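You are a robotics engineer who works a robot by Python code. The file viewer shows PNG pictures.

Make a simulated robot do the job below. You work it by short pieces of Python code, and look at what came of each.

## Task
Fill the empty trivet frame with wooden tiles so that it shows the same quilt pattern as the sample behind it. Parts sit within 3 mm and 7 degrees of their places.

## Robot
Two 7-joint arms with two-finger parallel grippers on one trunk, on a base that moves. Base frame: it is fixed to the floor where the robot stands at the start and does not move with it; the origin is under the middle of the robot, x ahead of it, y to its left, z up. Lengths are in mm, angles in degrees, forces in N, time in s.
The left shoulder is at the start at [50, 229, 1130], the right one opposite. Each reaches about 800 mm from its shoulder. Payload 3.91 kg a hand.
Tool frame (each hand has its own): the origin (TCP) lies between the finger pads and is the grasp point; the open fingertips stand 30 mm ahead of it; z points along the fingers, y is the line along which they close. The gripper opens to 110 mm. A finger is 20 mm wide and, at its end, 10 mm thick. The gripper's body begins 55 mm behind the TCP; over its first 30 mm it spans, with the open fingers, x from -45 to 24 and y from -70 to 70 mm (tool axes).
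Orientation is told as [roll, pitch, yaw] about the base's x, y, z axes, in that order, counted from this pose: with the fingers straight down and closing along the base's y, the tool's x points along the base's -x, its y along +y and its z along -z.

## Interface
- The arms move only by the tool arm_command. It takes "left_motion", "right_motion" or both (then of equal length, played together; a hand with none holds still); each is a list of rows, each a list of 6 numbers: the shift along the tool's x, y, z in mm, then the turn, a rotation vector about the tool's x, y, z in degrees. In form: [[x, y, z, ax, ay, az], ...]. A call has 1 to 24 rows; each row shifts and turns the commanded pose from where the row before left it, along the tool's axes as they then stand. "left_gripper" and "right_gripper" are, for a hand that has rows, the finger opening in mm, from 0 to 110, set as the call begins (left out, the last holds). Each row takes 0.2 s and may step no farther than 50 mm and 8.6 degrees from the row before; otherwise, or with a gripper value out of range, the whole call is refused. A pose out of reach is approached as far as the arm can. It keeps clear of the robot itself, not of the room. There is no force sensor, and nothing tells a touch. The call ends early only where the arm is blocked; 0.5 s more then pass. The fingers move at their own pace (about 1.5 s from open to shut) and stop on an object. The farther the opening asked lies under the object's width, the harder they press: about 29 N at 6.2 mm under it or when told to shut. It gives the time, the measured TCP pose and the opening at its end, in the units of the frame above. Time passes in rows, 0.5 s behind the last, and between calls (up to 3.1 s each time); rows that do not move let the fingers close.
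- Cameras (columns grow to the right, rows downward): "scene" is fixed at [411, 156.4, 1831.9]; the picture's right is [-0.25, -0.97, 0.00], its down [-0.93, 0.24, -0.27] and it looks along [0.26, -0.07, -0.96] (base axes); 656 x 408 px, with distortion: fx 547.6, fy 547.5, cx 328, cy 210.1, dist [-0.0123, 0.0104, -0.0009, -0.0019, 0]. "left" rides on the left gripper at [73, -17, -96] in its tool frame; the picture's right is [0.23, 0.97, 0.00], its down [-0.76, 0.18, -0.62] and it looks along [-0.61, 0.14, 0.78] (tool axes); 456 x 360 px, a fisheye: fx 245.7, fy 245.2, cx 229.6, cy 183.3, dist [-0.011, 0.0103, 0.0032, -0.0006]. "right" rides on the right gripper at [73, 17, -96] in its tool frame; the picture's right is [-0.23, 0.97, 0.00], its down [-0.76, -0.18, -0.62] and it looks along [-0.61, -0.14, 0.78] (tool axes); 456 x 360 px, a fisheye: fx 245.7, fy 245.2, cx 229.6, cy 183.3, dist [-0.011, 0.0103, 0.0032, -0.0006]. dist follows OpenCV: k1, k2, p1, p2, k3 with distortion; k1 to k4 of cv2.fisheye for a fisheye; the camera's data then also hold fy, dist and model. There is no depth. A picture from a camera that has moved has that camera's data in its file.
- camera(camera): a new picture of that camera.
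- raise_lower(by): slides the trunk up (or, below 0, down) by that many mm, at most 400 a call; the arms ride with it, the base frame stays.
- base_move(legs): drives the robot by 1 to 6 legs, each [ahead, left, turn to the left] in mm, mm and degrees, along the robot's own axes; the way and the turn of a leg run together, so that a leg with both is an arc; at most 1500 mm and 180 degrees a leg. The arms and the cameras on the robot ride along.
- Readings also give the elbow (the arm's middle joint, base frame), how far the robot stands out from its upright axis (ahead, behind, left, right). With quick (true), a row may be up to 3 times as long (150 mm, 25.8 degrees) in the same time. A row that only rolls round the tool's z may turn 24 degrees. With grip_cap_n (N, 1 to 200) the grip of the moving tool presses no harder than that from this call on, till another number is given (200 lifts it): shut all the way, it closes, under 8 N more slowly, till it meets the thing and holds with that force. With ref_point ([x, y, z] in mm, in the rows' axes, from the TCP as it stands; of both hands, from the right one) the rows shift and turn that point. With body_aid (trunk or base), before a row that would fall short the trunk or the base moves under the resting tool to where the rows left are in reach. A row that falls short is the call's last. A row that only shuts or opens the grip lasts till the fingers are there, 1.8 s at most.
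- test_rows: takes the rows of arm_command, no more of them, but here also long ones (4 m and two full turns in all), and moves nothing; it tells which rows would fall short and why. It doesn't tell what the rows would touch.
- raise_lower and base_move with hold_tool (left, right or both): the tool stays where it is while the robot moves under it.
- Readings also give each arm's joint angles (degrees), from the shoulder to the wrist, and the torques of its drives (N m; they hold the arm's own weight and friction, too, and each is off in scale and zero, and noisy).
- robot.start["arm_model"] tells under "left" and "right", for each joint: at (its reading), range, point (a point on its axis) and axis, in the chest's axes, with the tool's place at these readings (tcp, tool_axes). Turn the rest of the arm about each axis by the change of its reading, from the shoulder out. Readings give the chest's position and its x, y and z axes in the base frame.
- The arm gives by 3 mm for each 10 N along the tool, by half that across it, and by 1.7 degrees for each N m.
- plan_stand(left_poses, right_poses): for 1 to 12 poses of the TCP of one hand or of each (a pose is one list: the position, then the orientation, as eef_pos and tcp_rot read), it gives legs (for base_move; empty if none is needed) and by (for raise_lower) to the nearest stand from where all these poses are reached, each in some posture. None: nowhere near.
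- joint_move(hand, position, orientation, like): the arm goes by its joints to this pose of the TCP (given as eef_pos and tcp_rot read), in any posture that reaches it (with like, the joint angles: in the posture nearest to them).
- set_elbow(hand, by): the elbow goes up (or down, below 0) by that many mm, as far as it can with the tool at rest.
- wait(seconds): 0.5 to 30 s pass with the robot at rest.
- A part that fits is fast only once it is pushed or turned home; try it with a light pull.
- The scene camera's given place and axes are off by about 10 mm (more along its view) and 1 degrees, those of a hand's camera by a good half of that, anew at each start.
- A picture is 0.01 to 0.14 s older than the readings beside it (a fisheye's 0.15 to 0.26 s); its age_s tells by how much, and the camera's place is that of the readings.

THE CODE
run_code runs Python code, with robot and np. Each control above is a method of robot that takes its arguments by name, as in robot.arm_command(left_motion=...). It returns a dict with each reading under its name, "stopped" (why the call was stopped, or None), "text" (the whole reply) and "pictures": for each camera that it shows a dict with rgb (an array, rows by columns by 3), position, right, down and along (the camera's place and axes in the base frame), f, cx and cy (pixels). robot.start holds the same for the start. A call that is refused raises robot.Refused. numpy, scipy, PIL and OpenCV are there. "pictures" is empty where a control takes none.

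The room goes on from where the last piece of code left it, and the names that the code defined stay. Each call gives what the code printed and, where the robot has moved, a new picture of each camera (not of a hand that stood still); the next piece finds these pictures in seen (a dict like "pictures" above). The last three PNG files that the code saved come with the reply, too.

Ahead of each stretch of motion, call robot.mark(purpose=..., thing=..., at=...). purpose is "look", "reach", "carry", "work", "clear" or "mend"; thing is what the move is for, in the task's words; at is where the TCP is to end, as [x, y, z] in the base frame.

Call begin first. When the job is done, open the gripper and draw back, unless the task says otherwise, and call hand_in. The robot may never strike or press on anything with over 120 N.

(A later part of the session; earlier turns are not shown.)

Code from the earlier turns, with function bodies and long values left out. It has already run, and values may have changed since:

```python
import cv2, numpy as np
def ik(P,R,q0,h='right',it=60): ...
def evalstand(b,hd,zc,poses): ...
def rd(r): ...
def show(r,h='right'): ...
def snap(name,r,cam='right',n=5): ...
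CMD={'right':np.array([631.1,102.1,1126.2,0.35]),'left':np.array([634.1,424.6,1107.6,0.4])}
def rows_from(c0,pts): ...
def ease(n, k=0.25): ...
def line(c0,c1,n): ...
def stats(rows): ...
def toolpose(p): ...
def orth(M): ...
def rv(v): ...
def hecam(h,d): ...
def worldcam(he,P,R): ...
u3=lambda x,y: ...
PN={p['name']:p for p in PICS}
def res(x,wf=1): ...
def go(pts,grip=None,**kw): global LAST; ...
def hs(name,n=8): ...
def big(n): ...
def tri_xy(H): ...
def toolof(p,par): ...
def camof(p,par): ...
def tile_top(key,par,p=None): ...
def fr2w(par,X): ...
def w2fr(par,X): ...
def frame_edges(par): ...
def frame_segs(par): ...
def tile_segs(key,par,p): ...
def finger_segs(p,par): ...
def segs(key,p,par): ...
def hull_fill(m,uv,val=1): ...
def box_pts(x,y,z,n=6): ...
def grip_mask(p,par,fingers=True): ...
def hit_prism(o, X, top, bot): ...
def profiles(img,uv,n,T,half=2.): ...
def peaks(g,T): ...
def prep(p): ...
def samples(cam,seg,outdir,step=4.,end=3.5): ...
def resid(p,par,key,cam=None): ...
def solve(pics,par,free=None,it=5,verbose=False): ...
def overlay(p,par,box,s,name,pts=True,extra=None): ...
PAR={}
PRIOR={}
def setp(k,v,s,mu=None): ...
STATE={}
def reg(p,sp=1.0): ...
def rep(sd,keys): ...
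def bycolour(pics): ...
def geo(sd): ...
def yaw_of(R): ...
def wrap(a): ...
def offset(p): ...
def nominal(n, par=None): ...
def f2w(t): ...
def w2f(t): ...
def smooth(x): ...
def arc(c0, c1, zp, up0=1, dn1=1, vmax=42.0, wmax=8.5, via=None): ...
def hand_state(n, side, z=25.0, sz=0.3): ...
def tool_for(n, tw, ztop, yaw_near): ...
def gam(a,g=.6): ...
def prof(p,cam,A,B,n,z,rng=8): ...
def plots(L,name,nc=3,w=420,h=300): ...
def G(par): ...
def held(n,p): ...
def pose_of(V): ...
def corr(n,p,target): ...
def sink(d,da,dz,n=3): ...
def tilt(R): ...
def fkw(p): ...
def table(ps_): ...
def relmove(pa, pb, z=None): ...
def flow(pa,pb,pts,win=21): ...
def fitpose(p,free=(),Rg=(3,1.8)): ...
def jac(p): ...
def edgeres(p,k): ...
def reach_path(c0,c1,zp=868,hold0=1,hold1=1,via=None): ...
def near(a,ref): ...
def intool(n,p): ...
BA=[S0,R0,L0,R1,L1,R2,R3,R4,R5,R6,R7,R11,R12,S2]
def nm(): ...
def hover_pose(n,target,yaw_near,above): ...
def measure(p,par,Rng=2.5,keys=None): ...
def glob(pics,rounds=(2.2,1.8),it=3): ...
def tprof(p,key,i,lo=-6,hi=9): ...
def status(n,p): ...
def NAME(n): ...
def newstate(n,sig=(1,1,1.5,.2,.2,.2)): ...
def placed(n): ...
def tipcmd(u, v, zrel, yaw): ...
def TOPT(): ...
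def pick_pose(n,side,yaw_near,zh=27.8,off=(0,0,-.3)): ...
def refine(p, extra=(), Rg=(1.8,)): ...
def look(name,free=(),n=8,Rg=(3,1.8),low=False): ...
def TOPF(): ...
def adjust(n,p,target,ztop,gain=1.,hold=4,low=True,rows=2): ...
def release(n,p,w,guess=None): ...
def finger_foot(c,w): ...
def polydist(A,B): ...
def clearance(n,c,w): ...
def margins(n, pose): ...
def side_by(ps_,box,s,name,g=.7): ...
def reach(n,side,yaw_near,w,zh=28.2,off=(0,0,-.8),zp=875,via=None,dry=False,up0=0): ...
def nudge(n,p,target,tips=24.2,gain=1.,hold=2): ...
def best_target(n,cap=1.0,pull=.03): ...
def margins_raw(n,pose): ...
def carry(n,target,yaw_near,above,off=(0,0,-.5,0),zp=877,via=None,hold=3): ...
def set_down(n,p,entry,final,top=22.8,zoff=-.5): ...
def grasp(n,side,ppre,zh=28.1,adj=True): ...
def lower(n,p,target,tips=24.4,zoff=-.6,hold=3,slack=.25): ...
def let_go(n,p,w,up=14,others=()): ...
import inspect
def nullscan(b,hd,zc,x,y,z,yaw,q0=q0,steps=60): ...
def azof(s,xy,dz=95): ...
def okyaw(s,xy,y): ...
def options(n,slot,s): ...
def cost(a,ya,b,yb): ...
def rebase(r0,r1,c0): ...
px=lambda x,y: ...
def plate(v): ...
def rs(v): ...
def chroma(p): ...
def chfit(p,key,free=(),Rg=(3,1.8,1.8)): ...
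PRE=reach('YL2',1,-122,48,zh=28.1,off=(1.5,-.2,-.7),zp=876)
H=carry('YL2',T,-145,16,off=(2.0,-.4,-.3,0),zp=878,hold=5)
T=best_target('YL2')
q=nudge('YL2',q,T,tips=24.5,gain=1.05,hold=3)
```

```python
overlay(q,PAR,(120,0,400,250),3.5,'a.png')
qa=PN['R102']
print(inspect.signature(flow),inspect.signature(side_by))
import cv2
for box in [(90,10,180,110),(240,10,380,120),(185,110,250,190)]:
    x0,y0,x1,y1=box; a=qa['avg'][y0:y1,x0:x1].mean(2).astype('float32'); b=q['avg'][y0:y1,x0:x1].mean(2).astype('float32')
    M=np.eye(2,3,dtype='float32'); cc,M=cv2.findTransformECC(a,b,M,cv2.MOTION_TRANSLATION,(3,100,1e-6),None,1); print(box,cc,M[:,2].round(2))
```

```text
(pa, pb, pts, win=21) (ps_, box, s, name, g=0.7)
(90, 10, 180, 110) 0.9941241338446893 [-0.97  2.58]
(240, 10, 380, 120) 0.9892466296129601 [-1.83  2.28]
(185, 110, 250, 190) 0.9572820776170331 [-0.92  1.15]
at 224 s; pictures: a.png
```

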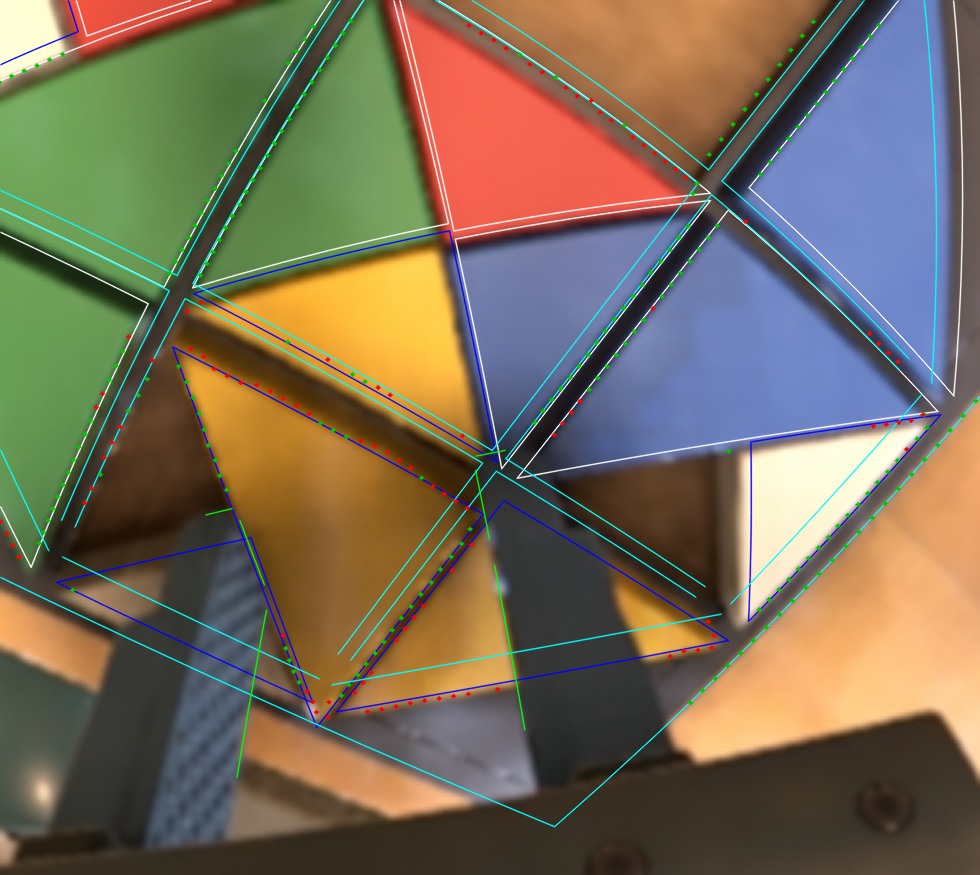

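```python
for p_ in BA[-16:]:
    if p_['cam']=='right': print(p_['name'],PAR['pose_'+p_['name']][:3].round(2),offset(p_).round(2))
BIAS=np.array([1.6,-.4,-.4])
def look(name,free=(),n=8,Rg=(3,1.8),low=False):
    prev=BA[-1]; p=hs(name,n); p['low']=low; reg(p,.8); PRIOR['pose_'+name]=(np.r_[BIAS,0,0,0],np.array([.9,.9,.7,.12,.12,.12])); PAR['pose_'+name][:3]=BIAS
    if prev['cam']=='right' and np.abs(prev['cmd']-p['cmd']).max()<25: PAR['pose_'+name][:3]=(p['cmd'][:3]+offset(prev)[:3]-p['P0'])*.7+BIAS*.3
    BA.append(p); s=fitpose(p,free,Rg); s=refine(p)
    P,R=toolof(p,PAR); print(name,'offset',offset(p).round(2),'tilt',tilt(R).round(2),'sd',s['pose_'+name][:3].round(2),'rms',fitq(p)); rep(s,free); return p
def fitq(p):
    e=np.concatenate([resid(p,PAR,k) for k in p['meas'] if len(p['meas'][k])]); return len(e),round(float(np.median(np.abs(e))),2)
print(fitq(qa),fitq(q))
PAR['pose_R103'][:]=PAR['pose_R102']; PAR['pose_R103'][:3]=q['cmd'][:3]+offset(qa)[:3]-q['P0']; PRIOR['pose_R103']=(np.r_[BIAS,0,0,0],np.array([.9,.9,.7,.12,.12,.12]))
fitpose(q,(),(2.5,1.8)); refine(q); refine(q); print(offset(q).round(2),fitq(q),PAR[STATE['YL2']].round(2)); cur,_,_=status('YL2',q); print(margins('YL2',cur)); status('YL2',qa)
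overlay(q,PAR,(120,0,400,250),3.5,'a.png')
```

```text
R88 [ 0.59 -2.26 -1.26] [ 0.6  -2.89 -1.33 -0.09]
R89 [ 1.37 -1.43 -0.22] [ 2.12 -1.42 -0.11  0.  ]
R90 [ 2.01 -1.53 -0.28] [ 2.58 -1.3   0.01  0.21]
R91 [ 2.37 -1.69  0.04] [ 3.1  -1.29  0.   -0.16]
R92 [ 1.62 -1.12 -0.29] [ 2.78 -1.17  0.08 -0.25]
R93 [ 1.9  -1.79 -1.17] [ 2.06 -1.04 -1.3  -0.25]
R94 [ 0.53 -1.51 -0.13] [ 1.38 -1.86 -0.89 -0.14]
R95 [ 0.51 -1.6   0.06] [ 1.36 -1.9  -0.6  -0.07]
R96 [ 1.74  0.01 -0.21] [ 2.78  0.32  0.03 -0.04]
R97 [1.59 0.34 0.  ] [ 2.41  0.17 -0.41 -0.14]
R98 [ 1.4   0.57 -1.46] [ 2.87  0.21 -1.07 -0.18]
R99 [ 1.8  -0.71 -1.31] [ 2.26 -0.6  -0.93 -0.05]
R100 [ 1.67 -0.54 -1.31] [ 2.13 -0.43 -0.87  0.01]
R101 [ 2.47 -0.2  -0.16] [ 3.27  0.21 -0.45 -0.  ]
R102 [ 2.02 -0.19  0.03] [ 2.53 -0.06 -0.3   0.02]
R103 [-0.56 -0.53 -0.79] [ 0.01 -1.08 -0.18  0.19]
(793, 0.26) (374, 0.31)
[ 2.98 -1.2  -0.11 -0.  ] (799, 0.25) [-5.000e-01 -6.000e-02  2.800e+01  8.994e+01 -8.000e-02 -5.000e-02
  3.700e-01]
YL2 at [-47.66 -15.98 -45.07] err [ 0.43 -1.07 -0.07] top [26.69 26.75 26.58] tips 24.68 torq [10.82, -1.54, 5.64, 0.92, -0.1, 0.15, -0.15]
{'far': 0.12, 'near': 1.86, 'left': 2.53, 'right': -0.49, 'Cs2': 1.99}
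YL2 at [-49.39 -15.9  -45.08] err [-1.3  -0.99 -0.08] top [26.61 26.67 26.46] tips 24.59 torq [10.41, -1.57, 5.49, 1.38, 0.1, 0.07, -0.14]
at 224 s; pictures: a.png
```

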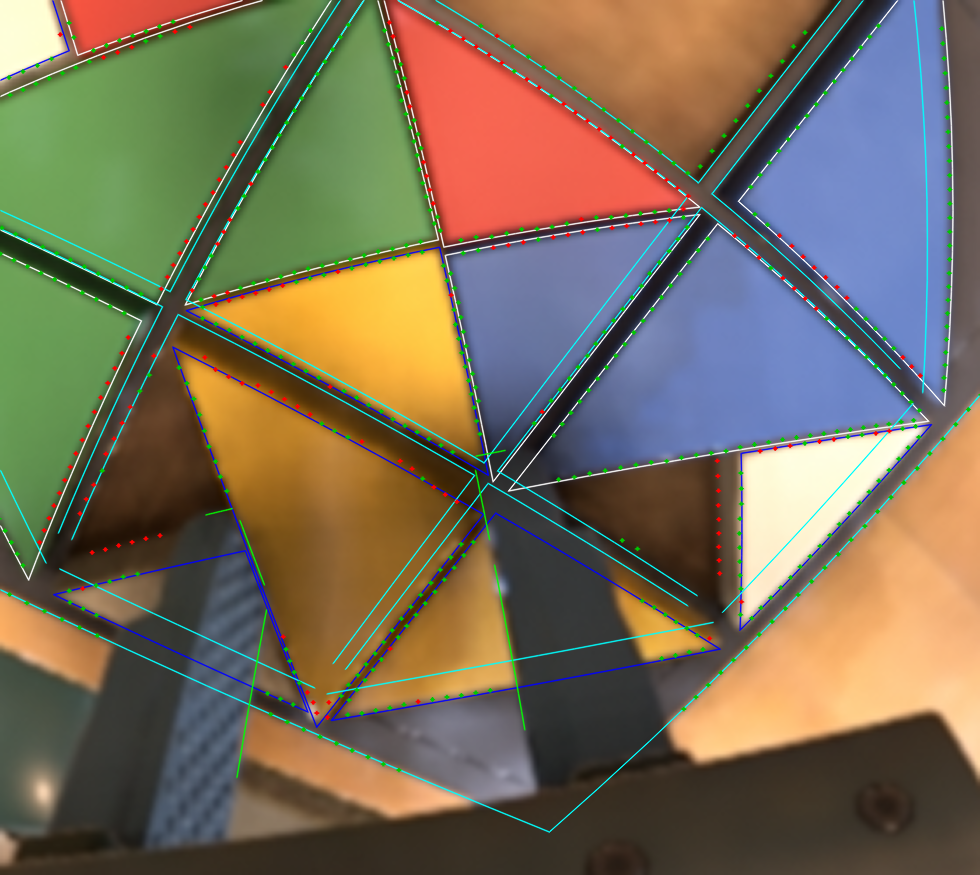

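```python
k=STATE['YL2']; print(PAR[k].round(2))
for nme in ['R101','R102','R103']: print(nme,edgeres(PN[nme],k))
side_by([PN['R100'],PN['R101'],PN['R102'],PN['R103']],(160,80,275,215),3,'a.png')
# the held tile alone, per picture
for nme in ['R101','R102','R103']:
    pp=PN[nme]; save=PAR[k].copy(); solve([pp],PAR,free=[k]); print(nme,PAR[k].round(2),edgeres(pp,k)); PAR[k][:]=save
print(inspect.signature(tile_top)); print(PRIOR[k])
```

```text
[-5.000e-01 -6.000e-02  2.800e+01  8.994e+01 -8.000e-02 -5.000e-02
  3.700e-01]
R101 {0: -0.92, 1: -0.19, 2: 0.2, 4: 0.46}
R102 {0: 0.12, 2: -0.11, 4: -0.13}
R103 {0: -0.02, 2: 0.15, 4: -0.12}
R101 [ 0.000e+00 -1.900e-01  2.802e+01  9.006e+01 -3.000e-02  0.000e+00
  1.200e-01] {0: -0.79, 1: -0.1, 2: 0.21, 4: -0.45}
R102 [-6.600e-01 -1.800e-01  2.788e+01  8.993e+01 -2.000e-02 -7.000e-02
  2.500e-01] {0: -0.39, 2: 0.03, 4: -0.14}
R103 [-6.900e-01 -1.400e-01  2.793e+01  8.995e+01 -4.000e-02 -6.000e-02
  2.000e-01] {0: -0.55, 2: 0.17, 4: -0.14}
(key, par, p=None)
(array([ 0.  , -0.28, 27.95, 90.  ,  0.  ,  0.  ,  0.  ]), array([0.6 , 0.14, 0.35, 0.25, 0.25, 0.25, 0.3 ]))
at 224 s; pictures: a.png
```

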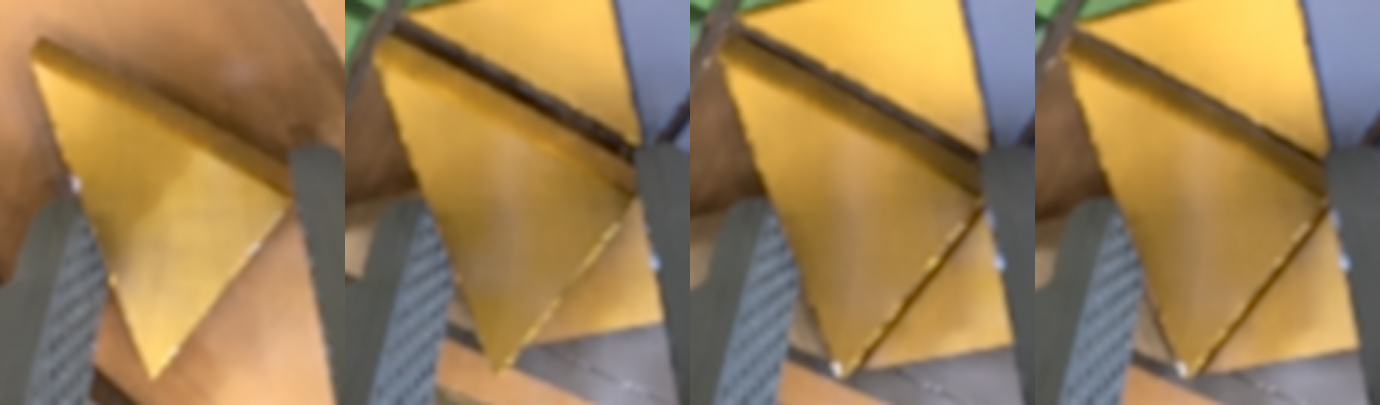

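```python
setp(STATE['YL2'],[-.25,-.2,27.97,90,0,0,0.1],[.12,.14,.3,.2,.2,.2,.2])
c_=CMD['right']+[-.38,.8,0,0]; go([c_]*4); q=look(nm(),low=True); cur,_,_=status('YL2',q); print(margins('YL2',cur),PAR[STATE['YL2']].round(2))
```

```text
t 224.6 stopped None | pos [636.8, 268.6, 852.0] rot [-0.1, 0.2, -144.9] w 40.7 | q [79.8, 16.2, -99.0, 119.9, -104.8, 84.7, 80.0] elbow [745.2, -11.5, 1072.2] chest [350.6, 221.7, 1130.1]
   cmd [ 634.87  269.38  852.67 -144.97] rows (4, np.float64(0.9), np.float64(0.0)) 
R104 offset [ 2.86 -0.85 -0.94 -0.01] tilt [ 0.09 -0.17] sd [0.07 0.08 0.09] rms (801, 0.24)
YL2 at [-48.14 -14.88 -45.03] err [-0.05  0.03 -0.03] top [26.08 26.12 25.94] tips 23.86 torq [10.44, -2.45, 5.58, 1.36, 0.05, -0.14, -0.11]
{'far': 0.63, 'near': 1.39, 'left': 1.43, 'right': 0.62, 'Cs2': 0.89} [-3.200e-01  2.000e-02  2.780e+01  8.999e+01 -4.000e-02 -6.000e-02
  3.300e-01]
at 225 s; pictures: scene
```

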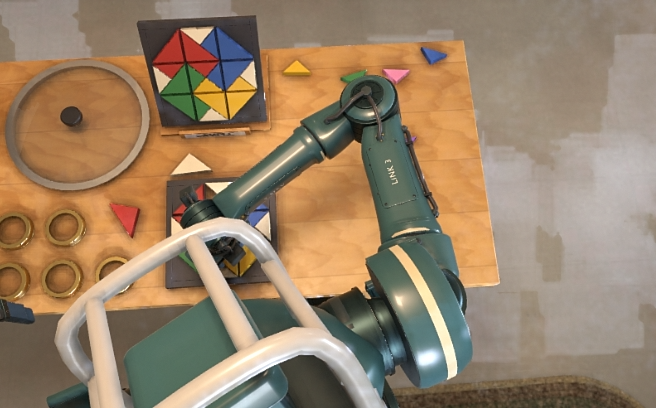

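```python
def let_go(n,p,w,up=14,others=()):
    cur,top,tip=status(n,p); key=n+'@frame'
    for m in others: newstate(m,(.35,.35,.7,.12,.12,.12,.1)[:len(PAR[STATE[m]])])
    setp(key,np.r_[f2w(cur),22.3-G(PAR)['hf']-G(PAR)['th'],0,0,0],[.7,.7,.9,.2,.2,.2,.3]); STATE[n]=key
    c=CMD['right'].copy(); robot.mark(purpose='clear',thing=NAME(n),at=[float(x) for x in c[:3]+[0,0,up]])
    go([c,c,c,c+[0,0,up*.3,0],c+[0,0,up*.8,0],c+[0,0,up,0]],grip=w)
    q=hs(nm()); reg(q,.8); b=np.r_[BIAS[:2],-1.4]; PRIOR['pose_'+q['name']]=(np.r_[b,0,0,0],np.array([.9,.9,.9,.12,.12,.12])); PAR['pose_'+q['name']][:3]=b; BA.append(q)
    fitpose(q,(),(3,1.8)); refine(q,Rg=(2.5,1.8)); placed(n)
    for m in others: placed(m)
    print(edgeres(q,key) if key in q['meas'] else 'unseen',margins(n,w2f(PAR[key])),fitq(q)); return q
q2=let_go('YL2',q,44.3)
overlay(q2,PAR,(120,40,330,250),4,'a.png')
```

```text
YL2 at [-48.14 -14.88 -45.03] err [-0.05  0.03 -0.03] top [26.08 26.12 25.94] tips 23.86 torq [10.44, -2.45, 5.58, 1.36, 0.05, -0.14, -0.11]
t 226.3 stopped None | pos [636.2, 268.2, 865.8] rot [-0.1, 0.2, -144.9] w 44.6 | q [81.1, 16.4, -97.4, 120.6, -102.8, 85.8, 80.1] elbow [747.5, -11.2, 1082.2] chest [350.6, 221.7, 1130.1]
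   cmd [ 634.87  269.38  866.67 -144.97] rows (6, np.float64(7.0), np.float64(0.0)) 
  placed YL2 err [ 0.02  0.07 -0.26] tops [22.29 22.28 22.31]
{0: 0.02, 2: 0.03, 4: 0.07} {'far': 0.39, 'near': 1.4, 'left': 1.44, 'right': 0.6, 'Cs2': 0.88} (768, 0.2)
at 226 s; pictures: scene, right, a.png
```

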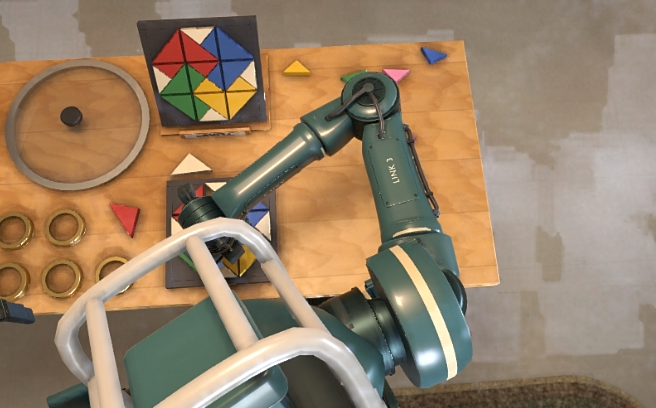

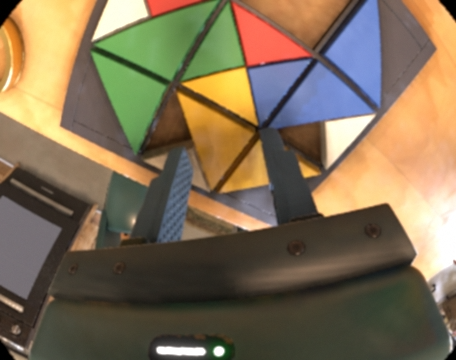

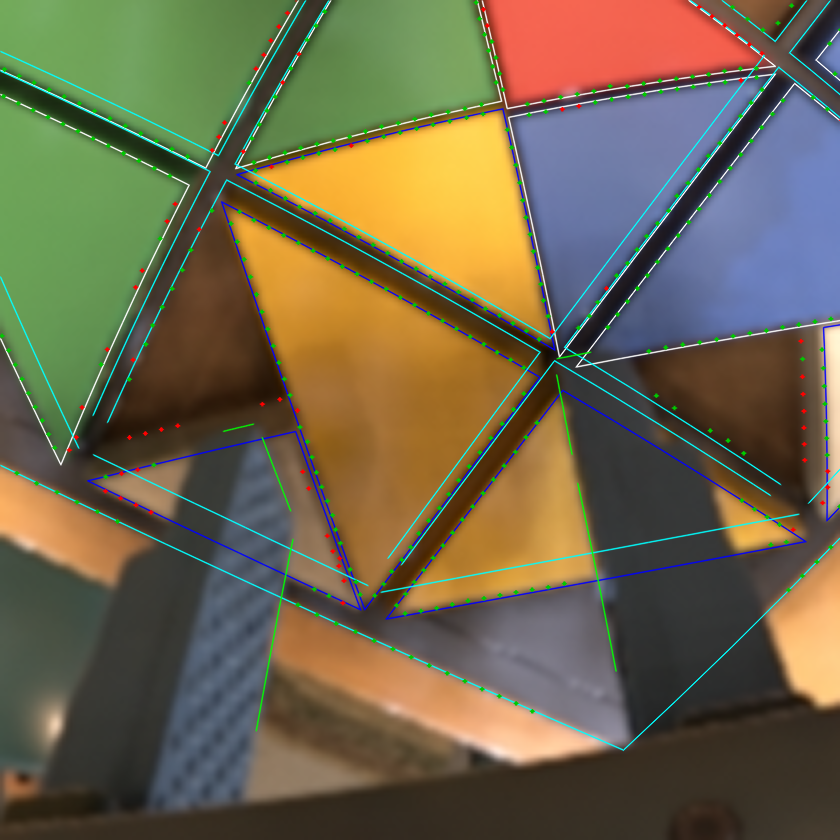

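```python
BIAS=np.array([1.1,-.6,-.6])
PRE=reach('Gs1',-1,-85,40,zh=28.1,off=(1.3,-.8,-.9),zp=878)
overlay(PRE,PAR,(120,60,330,250),4,'a.png')
```

```text
[937.8 -55.4 840.3 -85. ] ('Pink', 53.8)
18 every row is in reach
t 230.0 stopped None | pos [938.3, -58.0, 840.8] rot [0.0, 0.3, -85.3] w 39.7 | q [83.3, 52.7, -98.3, 73.7, -89.9, 75.7, -63.4] elbow [677.7, -188.8, 1102.6] chest [350.6, 221.7, 1129.8]
   cmd [937.81 -55.37 840.32 -84.99] rows (18, np.float64(40.1), np.float64(5.4)) 
R106 offset [ 1.15 -1.27 -0.16 -0.26] tilt [0.28 0.02] sd [0.17 0.26 0.35] rms (74, 0.21)
Gs1@table [938.72, -56.24, -175.06] +- [0.07, 0.12, 0.23]
[[  0.24 -14.48  28.84]
 [-28.22  14.16  28.7 ]
 [ 28.88  13.97  28.98]] {0: 0.02, 4: 0.28, 5: 0.48, 4002: 0.26}
at 230 s; pictures: scene, right, a.png
```

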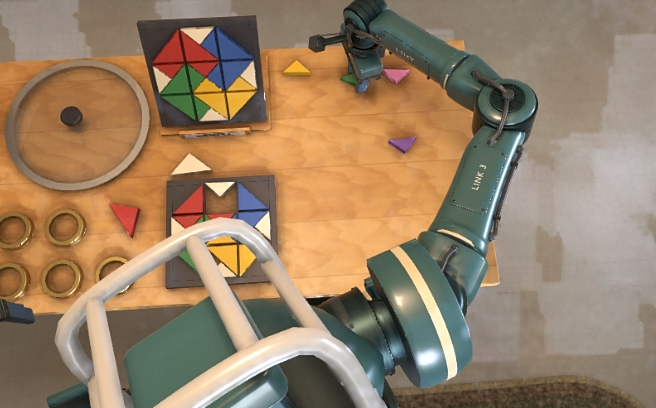

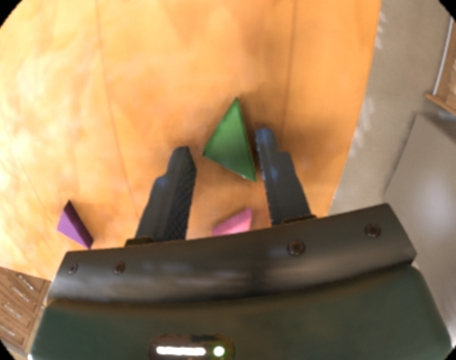

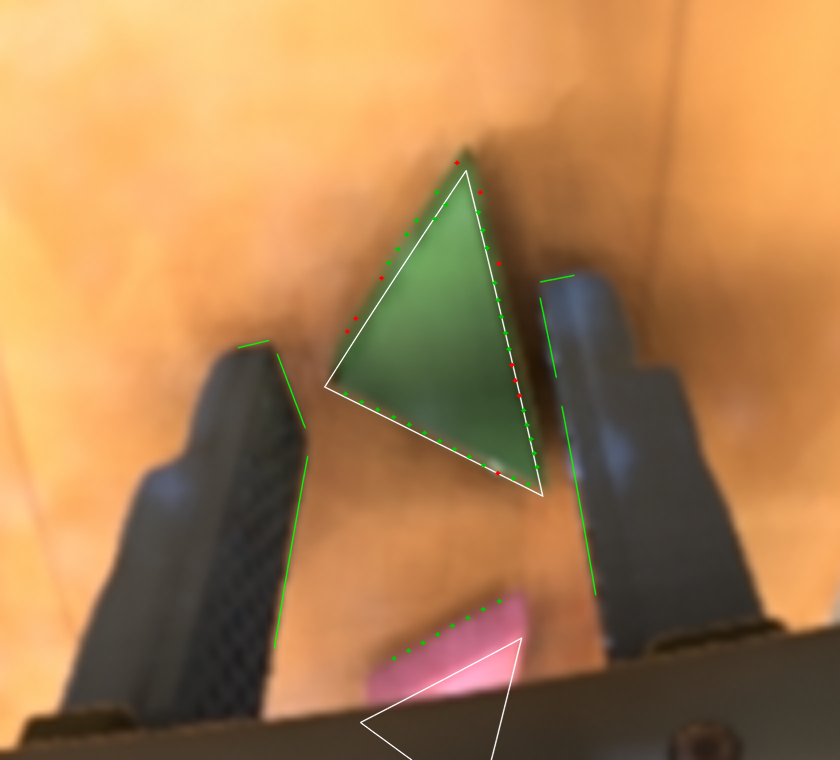

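```python
p=grasp('Gs1',-1,PRE,zh=28.1)
T=best_target('Gs1'); print(T-nominal('Gs1'),margins('Gs1',T))
BIAS=np.array([1.3,-.6,-.3])
H=carry('Gs1',T,-10,16,off=(1.7,-.6,-.4,0),zp=879,hold=5)
overlay(H,PAR,(120,40,330,250),4,'a.png')
```

```text
t 232.6 stopped None | pos [938.2, -56.8, 839.9] rot [0.0, 0.3, -85.3] w 28.1 | q [83.2, 52.6, -98.3, 73.6, -90.0, 75.5, -63.4] elbow [677.7, -188.8, 1102.6] chest [350.6, 221.8, 1129.8]
   cmd [937.81 -55.37 839.43 -84.99] rows (6, np.float64(0.9), np.float64(0.0)) 
R107 offset [ 1.32 -1.33 -0.18 -0.32] tilt [0.3  0.03] sd [0.46 0.44 0.38] rms (58, 0.1)
  in hand [ 0.43 -0.49 27.93] {0: 0.0, 5: 0.04, 4002: 0.41}
[ 0.06122763 -0.29041225 -0.01027144] {'far': 1.39, 'near': 1.51, 'left': 0.89, 'Cs2': 0.92, 'YL2': 0.92}
17 every row is in reach
t 237.1 stopped None | pos [629.6, 301.1, 865.6] rot [-0.2, 0.0, -10.4] w 28.1 | q [84.4, 9.0, -100.3, 115.1, -99.8, 82.5, -52.4] elbow [745.7, 31.3, 1101.4] chest [350.8, 220.6, 1132.5]
   cmd [626.93 301.02 864.65  -9.97] rows (22, np.float64(39.1), np.float64(6.2)) 
R108 offset [ 1.97 -0.36  0.21 -0.46] tilt [-0.12  0.01] sd [0.12 0.12 0.14] rms (401, 0.19)
Gs1 at [-62.83  15.09 -90.48] err [ 0.17 -0.04 -0.48] top [39.02 38.97 38.96] tips 36.99 torq [11.02, -1.55, 6.06, 0.83, 0.05, -0.1, -0.15]
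{0: 0.09, 5: -0.05, 4002: -1.81} [0.55, -0.24, 28.0, -90.01, -0.01, 0.0, -0.02]
at 237 s; pictures: scene, right, a.png
```

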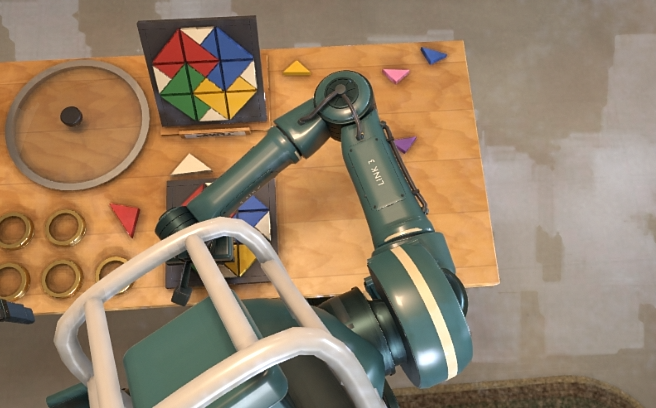

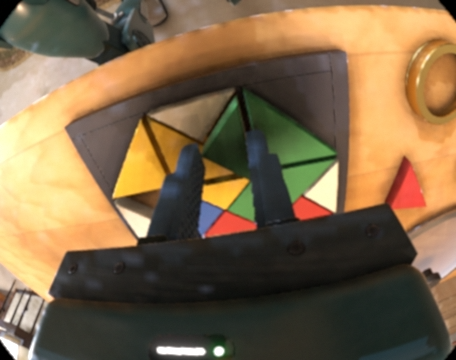

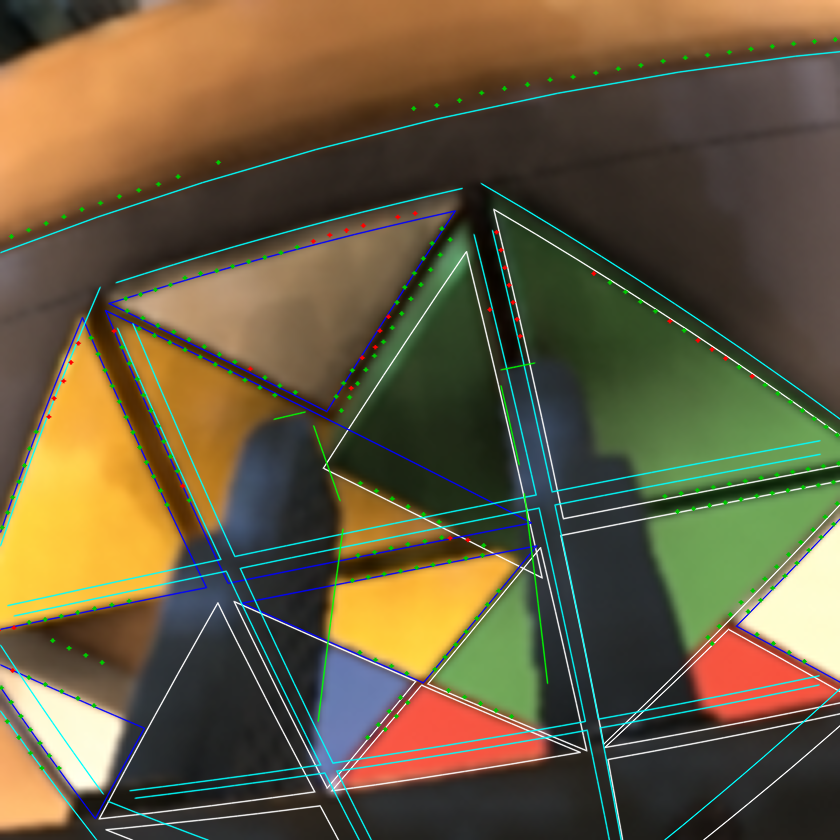

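```python
T=best_target('Gs1')+[0,.1,0]; print(T-nominal('Gs1'),margins('Gs1',T))
q=lower('Gs1',H,T,tips=24.45,zoff=-.3,slack=0,hold=4)
overlay(q,PAR,(140,60,310,230),5,'a.png')
```

```text
[ 0.09919075 -0.20504929 -0.0074862 ] {'far': 1.35, 'near': 1.55, 'left': 0.8, 'Cs2': 1.0, 'YL2': 1.01}
t 238.8 stopped None | pos [628.8, 300.1, 852.8] rot [-0.2, -0.2, -9.9] w 28.1 | q [83.2, 8.9, -101.8, 114.7, -101.6, 81.5, -52.7] elbow [745.7, 30.9, 1091.6] chest [350.8, 220.6, 1132.5]
   cmd [626.83 300.86 852.52  -9.5 ] rows (8, np.float64(4.9), np.float64(0.3)) 
R109 offset [ 0.78 -0.7  -0.77 -0.37] tilt [-0.13 -0.16] sd [0.11 0.11 0.13] rms (354, 0.19)
Gs1 at [-63.96  14.47 -89.96] err [-0.96 -0.65  0.04] top [25.84 25.89 25.72] tips 23.88 torq [10.83, -2.23, 6.08, 0.95, 0.04, -0.1, -0.14]
{0: 0.74, 4002: -1.52} {'far': 2.42, 'near': 0.48, 'left': 1.23, 'Cs2': -0.07, 'YL2': 1.47}
at 239 s; pictures: scene, right, a.png
```

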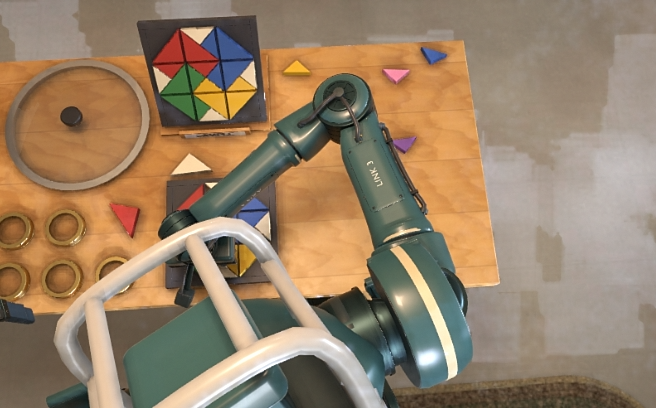

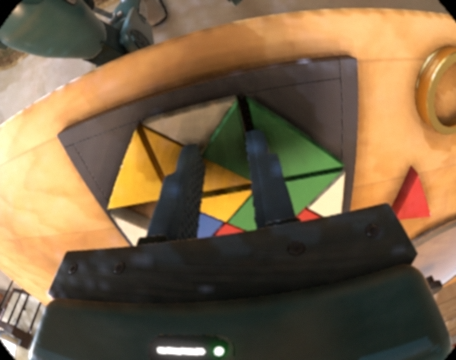

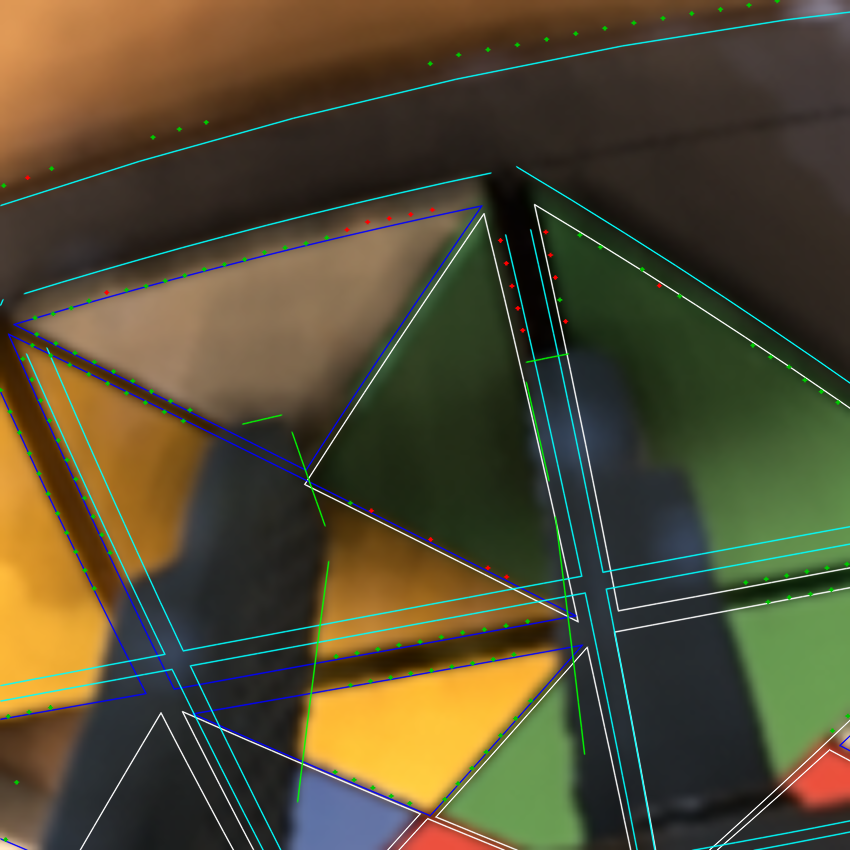

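```python
q2=let_go('Gs1',q,31.6,others=('Cs2',))
overlay(q2,PAR,(140,60,310,230),5,'a.png')
```

```text
Gs1 at [-63.96  14.47 -89.96] err [-0.96 -0.65  0.04] top [25.84 25.89 25.72] tips 23.88 torq [10.83, -2.23, 6.08, 0.95, 0.04, -0.1, -0.14]
t 240.5 stopped None | pos [628.7, 301.7, 866.7] rot [-0.2, -0.1, -9.5] w 31.3 | q [84.5, 8.9, -100.3, 115.2, -99.7, 82.6, -53.2] elbow [744.7, 30.1, 1097.2] chest [350.8, 220.5, 1132.5]
   cmd [626.83 300.86 866.52  -9.5 ] rows (6, np.float64(7.0), np.float64(0.0)) 
  placed Gs1 err [-0.76 -0.35 -0.11] tops [22.31 22.31 22.31]
  placed Cs2 err [ 0.02 -0.08 -0.11] tops [21.99 21.96 21.87]
{0: 0.04, 2: -1.44} {'far': 2.18, 'near': 0.72, 'left': 0.89, 'Cs2': 0.46, 'YL2': 1.49} (399, 0.15)
at 241 s; pictures: scene, right, a.png
```

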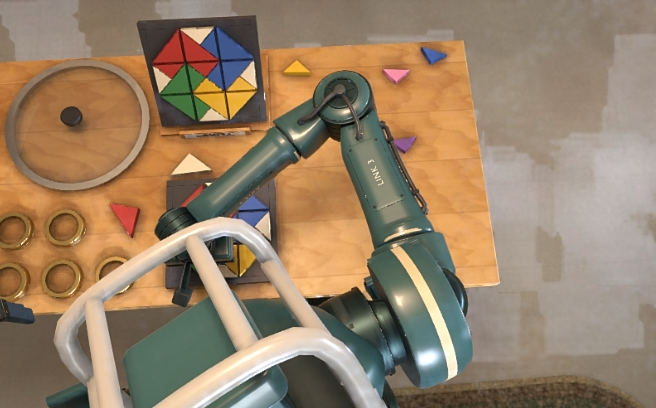

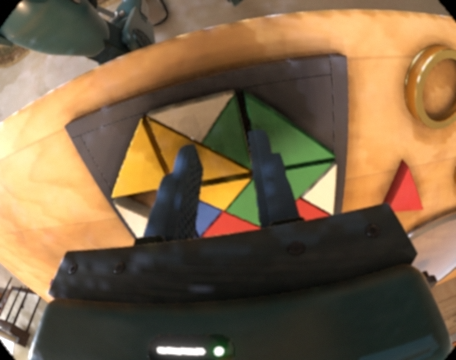

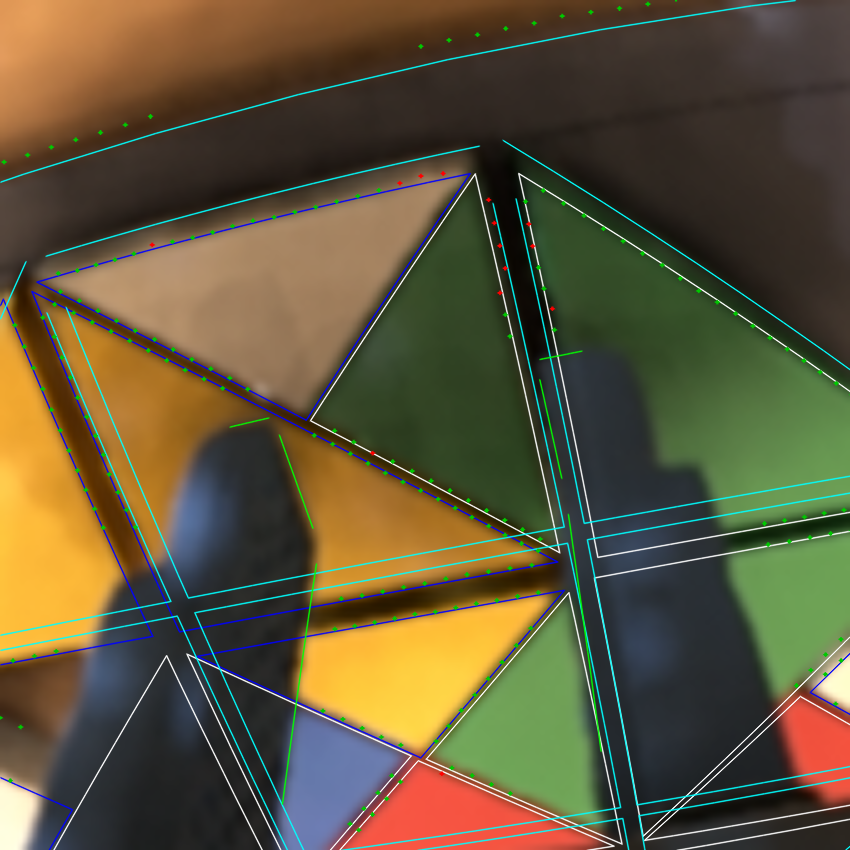

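```python
print(PAR[STATE['RL2']].round(1))
BIAS=np.array([1.2,-.7,-.7])
PRE=reach('RL2',-1,22,53,zh=28.0,off=(1.5,-1.0,-.6),zp=877)
overlay(PRE,PAR,(120,40,330,250),4,'a.png')
```

```text
[759.2 441.1 -68. ]
[757.5 442.4 839.9  22. ] ('frame', 36.0)
11 every row is in reach
t 242.9 stopped None | pos [758.6, 441.6, 838.4] rot [0.0, 0.0, 22.2] w 53.1 | q [81.1, -14.5, -99.1, 58.9, -94.0, 79.8, -117.6] elbow [706.3, 146.8, 1083.4] chest [350.8, 220.6, 1132.5]
   cmd [757.52 442.43 839.92  21.98] rows (11, np.float64(39.7), np.float64(6.4)) 
R111 offset [-0.16 -1.63 -0.67 -0.21] tilt [0.11 0.04] sd [0.13 0.1  0.19] rms (368, 0.3)
RL2@table [759.16, 441.04, -67.97] +- [0.05, 0.04, 0.1]
[[ -1.85 -20.99  27.89]
 [-42.64  20.18  27.98]
 [ 39.31  19.8   27.97]] {0: 0.15, 2: 0.11, 4: -0.2, 5: -1.59}
at 243 s; pictures: scene, right, a.png
```

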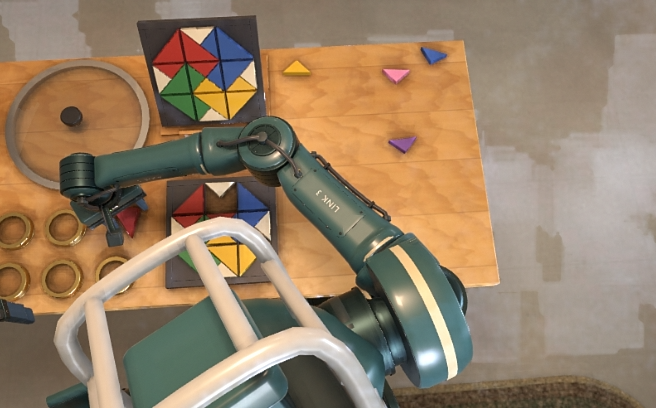

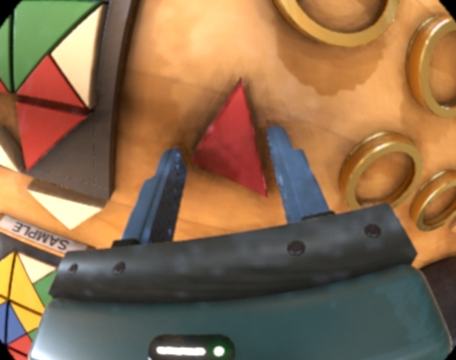

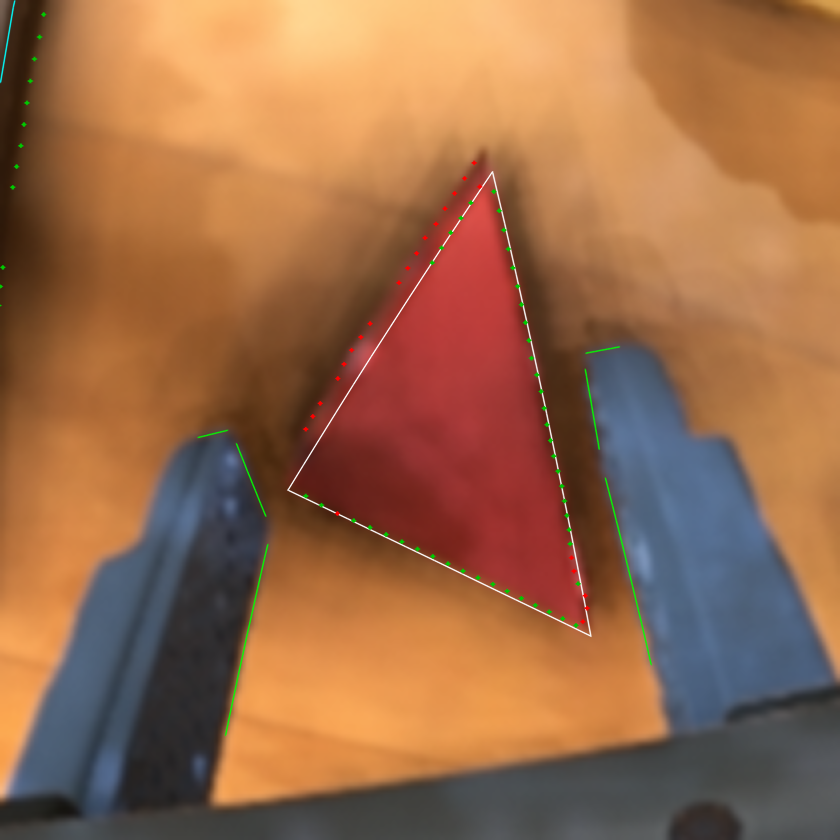

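```python
p=grasp('RL2',-1,PRE,zh=28.0)
placed('Cs1')
T=best_target('RL2'); print(T-nominal('RL2'),margins('RL2',T))
E=T+[-.6,.6,0]
BIAS=np.array([1.7,-.4,-.2])
H=carry('RL2',E,-145,16,off=(2.4,-.5,-.3,0),zp=878,hold=5)
overlay(H,PAR,(120,40,330,250),4,'a.png')
```

```text
t 244.2 stopped None | pos [758.7, 441.5, 838.4] rot [0.0, 0.0, 22.2] w 40.8 | q [81.1, -14.5, -99.1, 58.9, -94.0, 79.8, -117.6] elbow [706.3, 146.8, 1083.4] chest [350.8, 220.6, 1132.5]
   cmd [757.52 442.43 839.92  21.98] rows (1, np.float64(0.0), np.float64(0.0)) 
R112 offset [ 0.17 -1.93 -0.88  0.18] tilt [0.08 0.01] sd [0.15 0.18 0.28] rms (347, 0.24)
  in hand [-1.1  -0.03 27.72] {0: -0.04, 2: -0.15, 4: 0.61, 5: -0.54}
  placed Cs1 err [-0.19  0.71 -0.65] tops [22.58 22.36 23.04]
[-0.05321525  0.05008961  0.00035739] {'far': 1.5, 'near': 0.55, 'left': 0.55, 'right': 1.5, 'Cs1': 0.52}
25 every row is in reach
t 248.9 stopped None | pos [738.2, 291.9, 877.2] rot [0.1, 0.3, -136.2] w 40.8 | q [84.0, 15.9, -95.2, 101.1, -97.3, 84.3, 52.0] elbow [746.1, -8.6, 1098.0] chest [350.8, 220.6, 1132.5]
   cmd [ 736.79  291.01  878.   -136.32] rows (21, np.float64(19.0), np.float64(8.3)) 
t 250.8 stopped None | pos [736.7, 283.2, 863.7] rot [0.1, 0.2, -144.7] w 40.8 | q [82.4, 17.3, -96.0, 102.3, -99.1, 83.5, 60.7] elbow [746.0, -15.5, 1090.8] chest [350.8, 220.6, 1132.5]
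   cmd [ 735.66  282.74  864.34 -144.96] rows (9, np.float64(6.2), np.float64(6.0)) 
R113 offset [ 2.28  0.05 -0.56  0.13] tilt [-0.03 -0.18] sd [0.11 0.1  0.12] rms (474, 0.25)
RL2 at [ 47.37  15.87 134.92] err [-0.72  0.96 -0.08] top [38.14 38.12 38.35] tips 35.9 torq [12.76, -1.9, 6.38, 0.68, 0.03, -0.11, -0.14]
{0: 0.1, 2: -0.47, 4: 0.96} [-1.25, -0.12, 27.72, -90.21, 0.0, 0.03, 0.03]
at 251 s; pictures: scene, right, a.png
```

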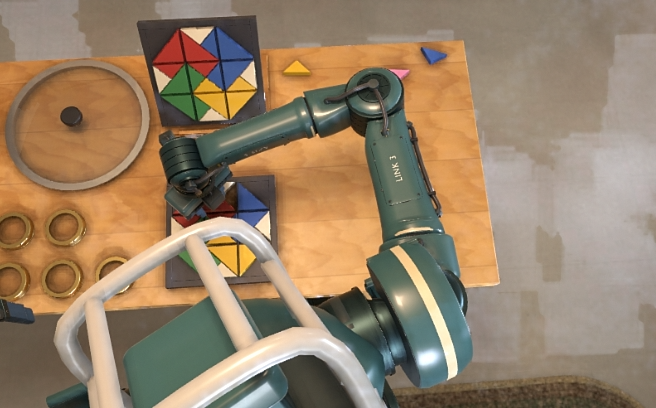

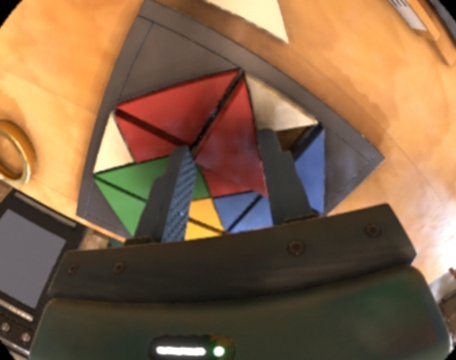

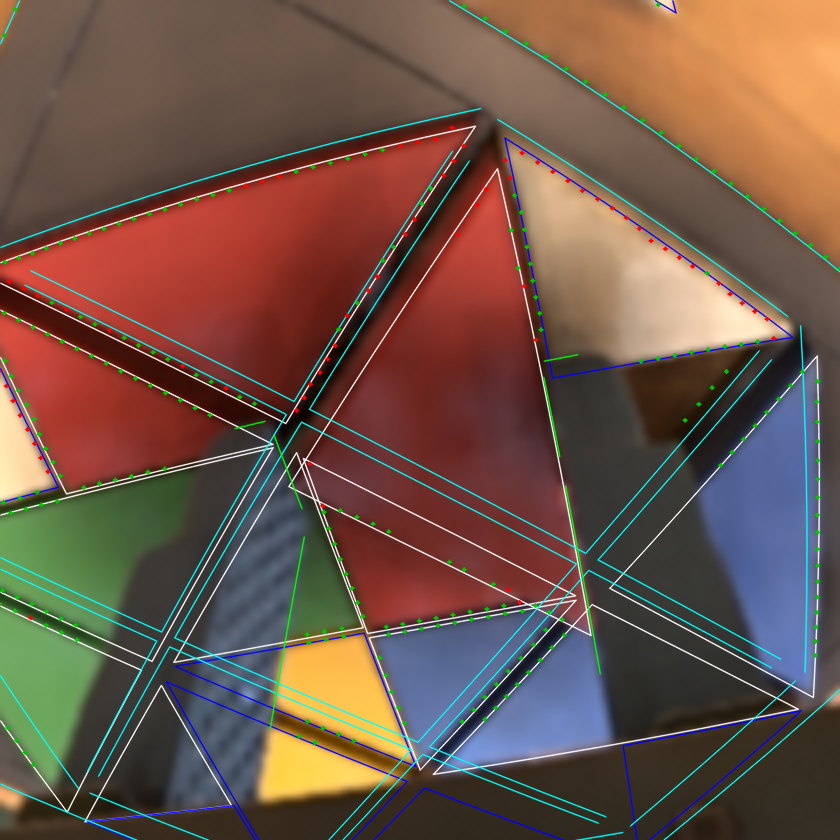

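```python
def ease_in(n,p,final,tips=24.4,zoff=-.6,extra=(0,0),hold=4):
    df,da,zt_,cur=corr(n,p,final); df=df+extra; P,R=toolof(p,PAR); tip=w2fr(PAR,P+30*R[:,2])[0,2]; dz=tips-tip+(offset(p)[2]-zoff)*.8; c=CMD['right']
    pts=[c+np.r_[df*a,dz*b,da] for a,b in zip([0,.2,.8,1,1],[.2,.5,.75,.92,1])]; pts+=[pts[-1]]*hold
    go(pts); q=look(nm(),low=True); cur,_,_=status(n,q); print(edgeres(q,STATE[n]),margins(n,cur)); return q
placed('Cs1'); T=best_target('RL2')+[.12,-.12,0]; print(T-nominal('RL2'),margins('RL2',T))
q=ease_in('RL2',H,T,tips=24.4,zoff=-.6,extra=(.3,.1))
overlay(q,PAR,(120,40,330,250),4,'a.png')
```

```text
placed Cs1 err [-0.18  0.74 -0.63] tops [22.56 22.32 23.04]
[ 0.06756616 -0.06814395 -0.00054208] {'far': 1.38, 'near': 0.67, 'left': 0.67, 'right': 1.38, 'Cs1': 0.35}
t 252.7 stopped None | pos [736.8, 281.6, 853.3] rot [0.1, 0.2, -144.8] w 40.8 | q [81.4, 17.4, -96.8, 101.8, -100.2, 82.6, 60.4] elbow [746.4, -16.6, 1087.6] chest [350.8, 220.6, 1132.5]
   cmd [ 736.56  281.69  852.86 -144.89] rows (9, np.float64(3.5), np.float64(0.1)) 
R114 offset [ 2.32 -0.35 -0.03  0.05] tilt [-0.01 -0.2 ] sd [0.1  0.09 0.11] rms (471, 0.23)
RL2 at [ 48.48  14.38 134.81] err [ 0.39 -0.53 -0.19] top [27.26 27.19 27.49] tips 24.96 torq [12.6, -1.6, 6.4, 0.91, 0.03, -0.09, -0.13]
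{0: -0.13, 2: -0.49, 4: 0.79} {'far': 1.01, 'near': 0.85, 'left': 1.09, 'right': 0.96, 'Cs1': -0.22}
at 253 s; pictures: scene, right, a.png
```

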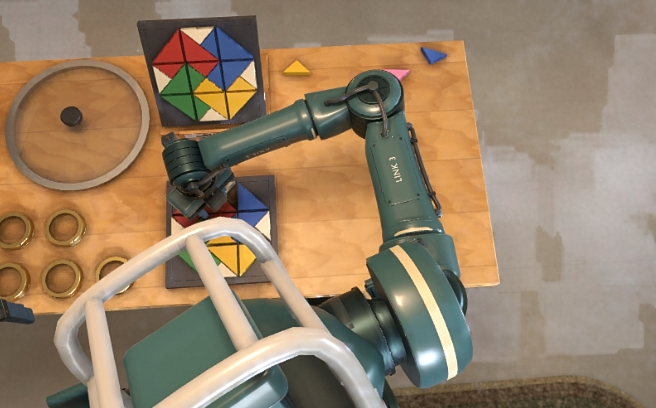

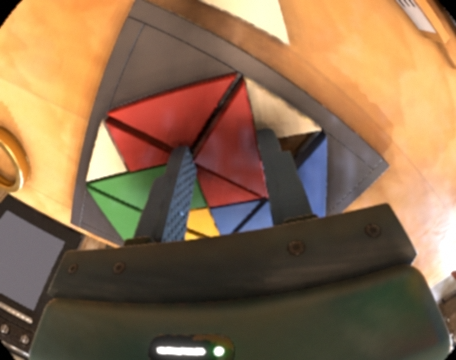

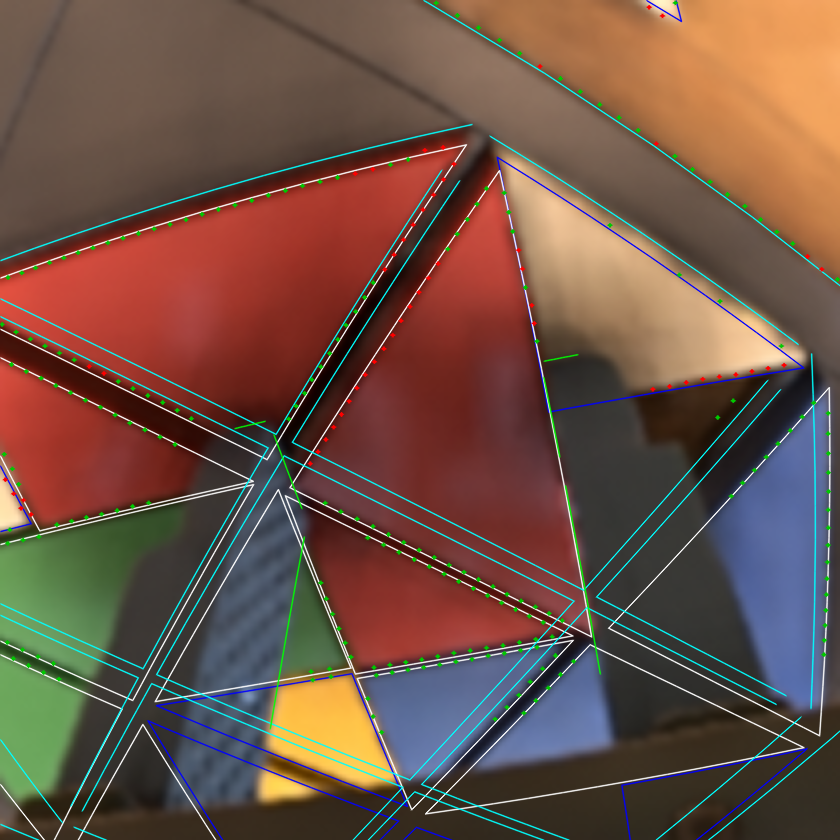

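```python
q2=let_go('RL2',q,44.3,others=('Cs1',))
overlay(q2,PAR,(140,50,350,260),4,'a.png')
```

```text
RL2 at [ 48.48  14.38 134.81] err [ 0.39 -0.53 -0.19] top [27.26 27.19 27.49] tips 24.96 torq [12.6, -1.6, 6.4, 0.91, 0.03, -0.09, -0.13]
t 254.3 stopped None | pos [736.7, 281.0, 866.8] rot [0.1, 0.2, -144.8] w 44.9 | q [82.6, 17.6, -95.7, 102.5, -98.9, 83.8, 60.6] elbow [746.3, -17.8, 1089.8] chest [350.8, 220.6, 1132.5]
   cmd [ 736.56  281.69  866.86 -144.89] rows (6, np.float64(7.0), np.float64(0.0)) 
  placed RL2 err [ 0.43 -0.7  -0.29] tops [22.3  22.31 22.3 ]
  placed Cs1 err [ 0.42  0.73 -0.22] tops [22.51 22.26 23.  ]
{0: 0.05, 4: 0.12} {'far': 0.94, 'near': 0.81, 'left': 1.22, 'right': 0.82, 'Cs1': 0.09} (505, 0.17)
at 254 s; pictures: scene, right, a.png
```

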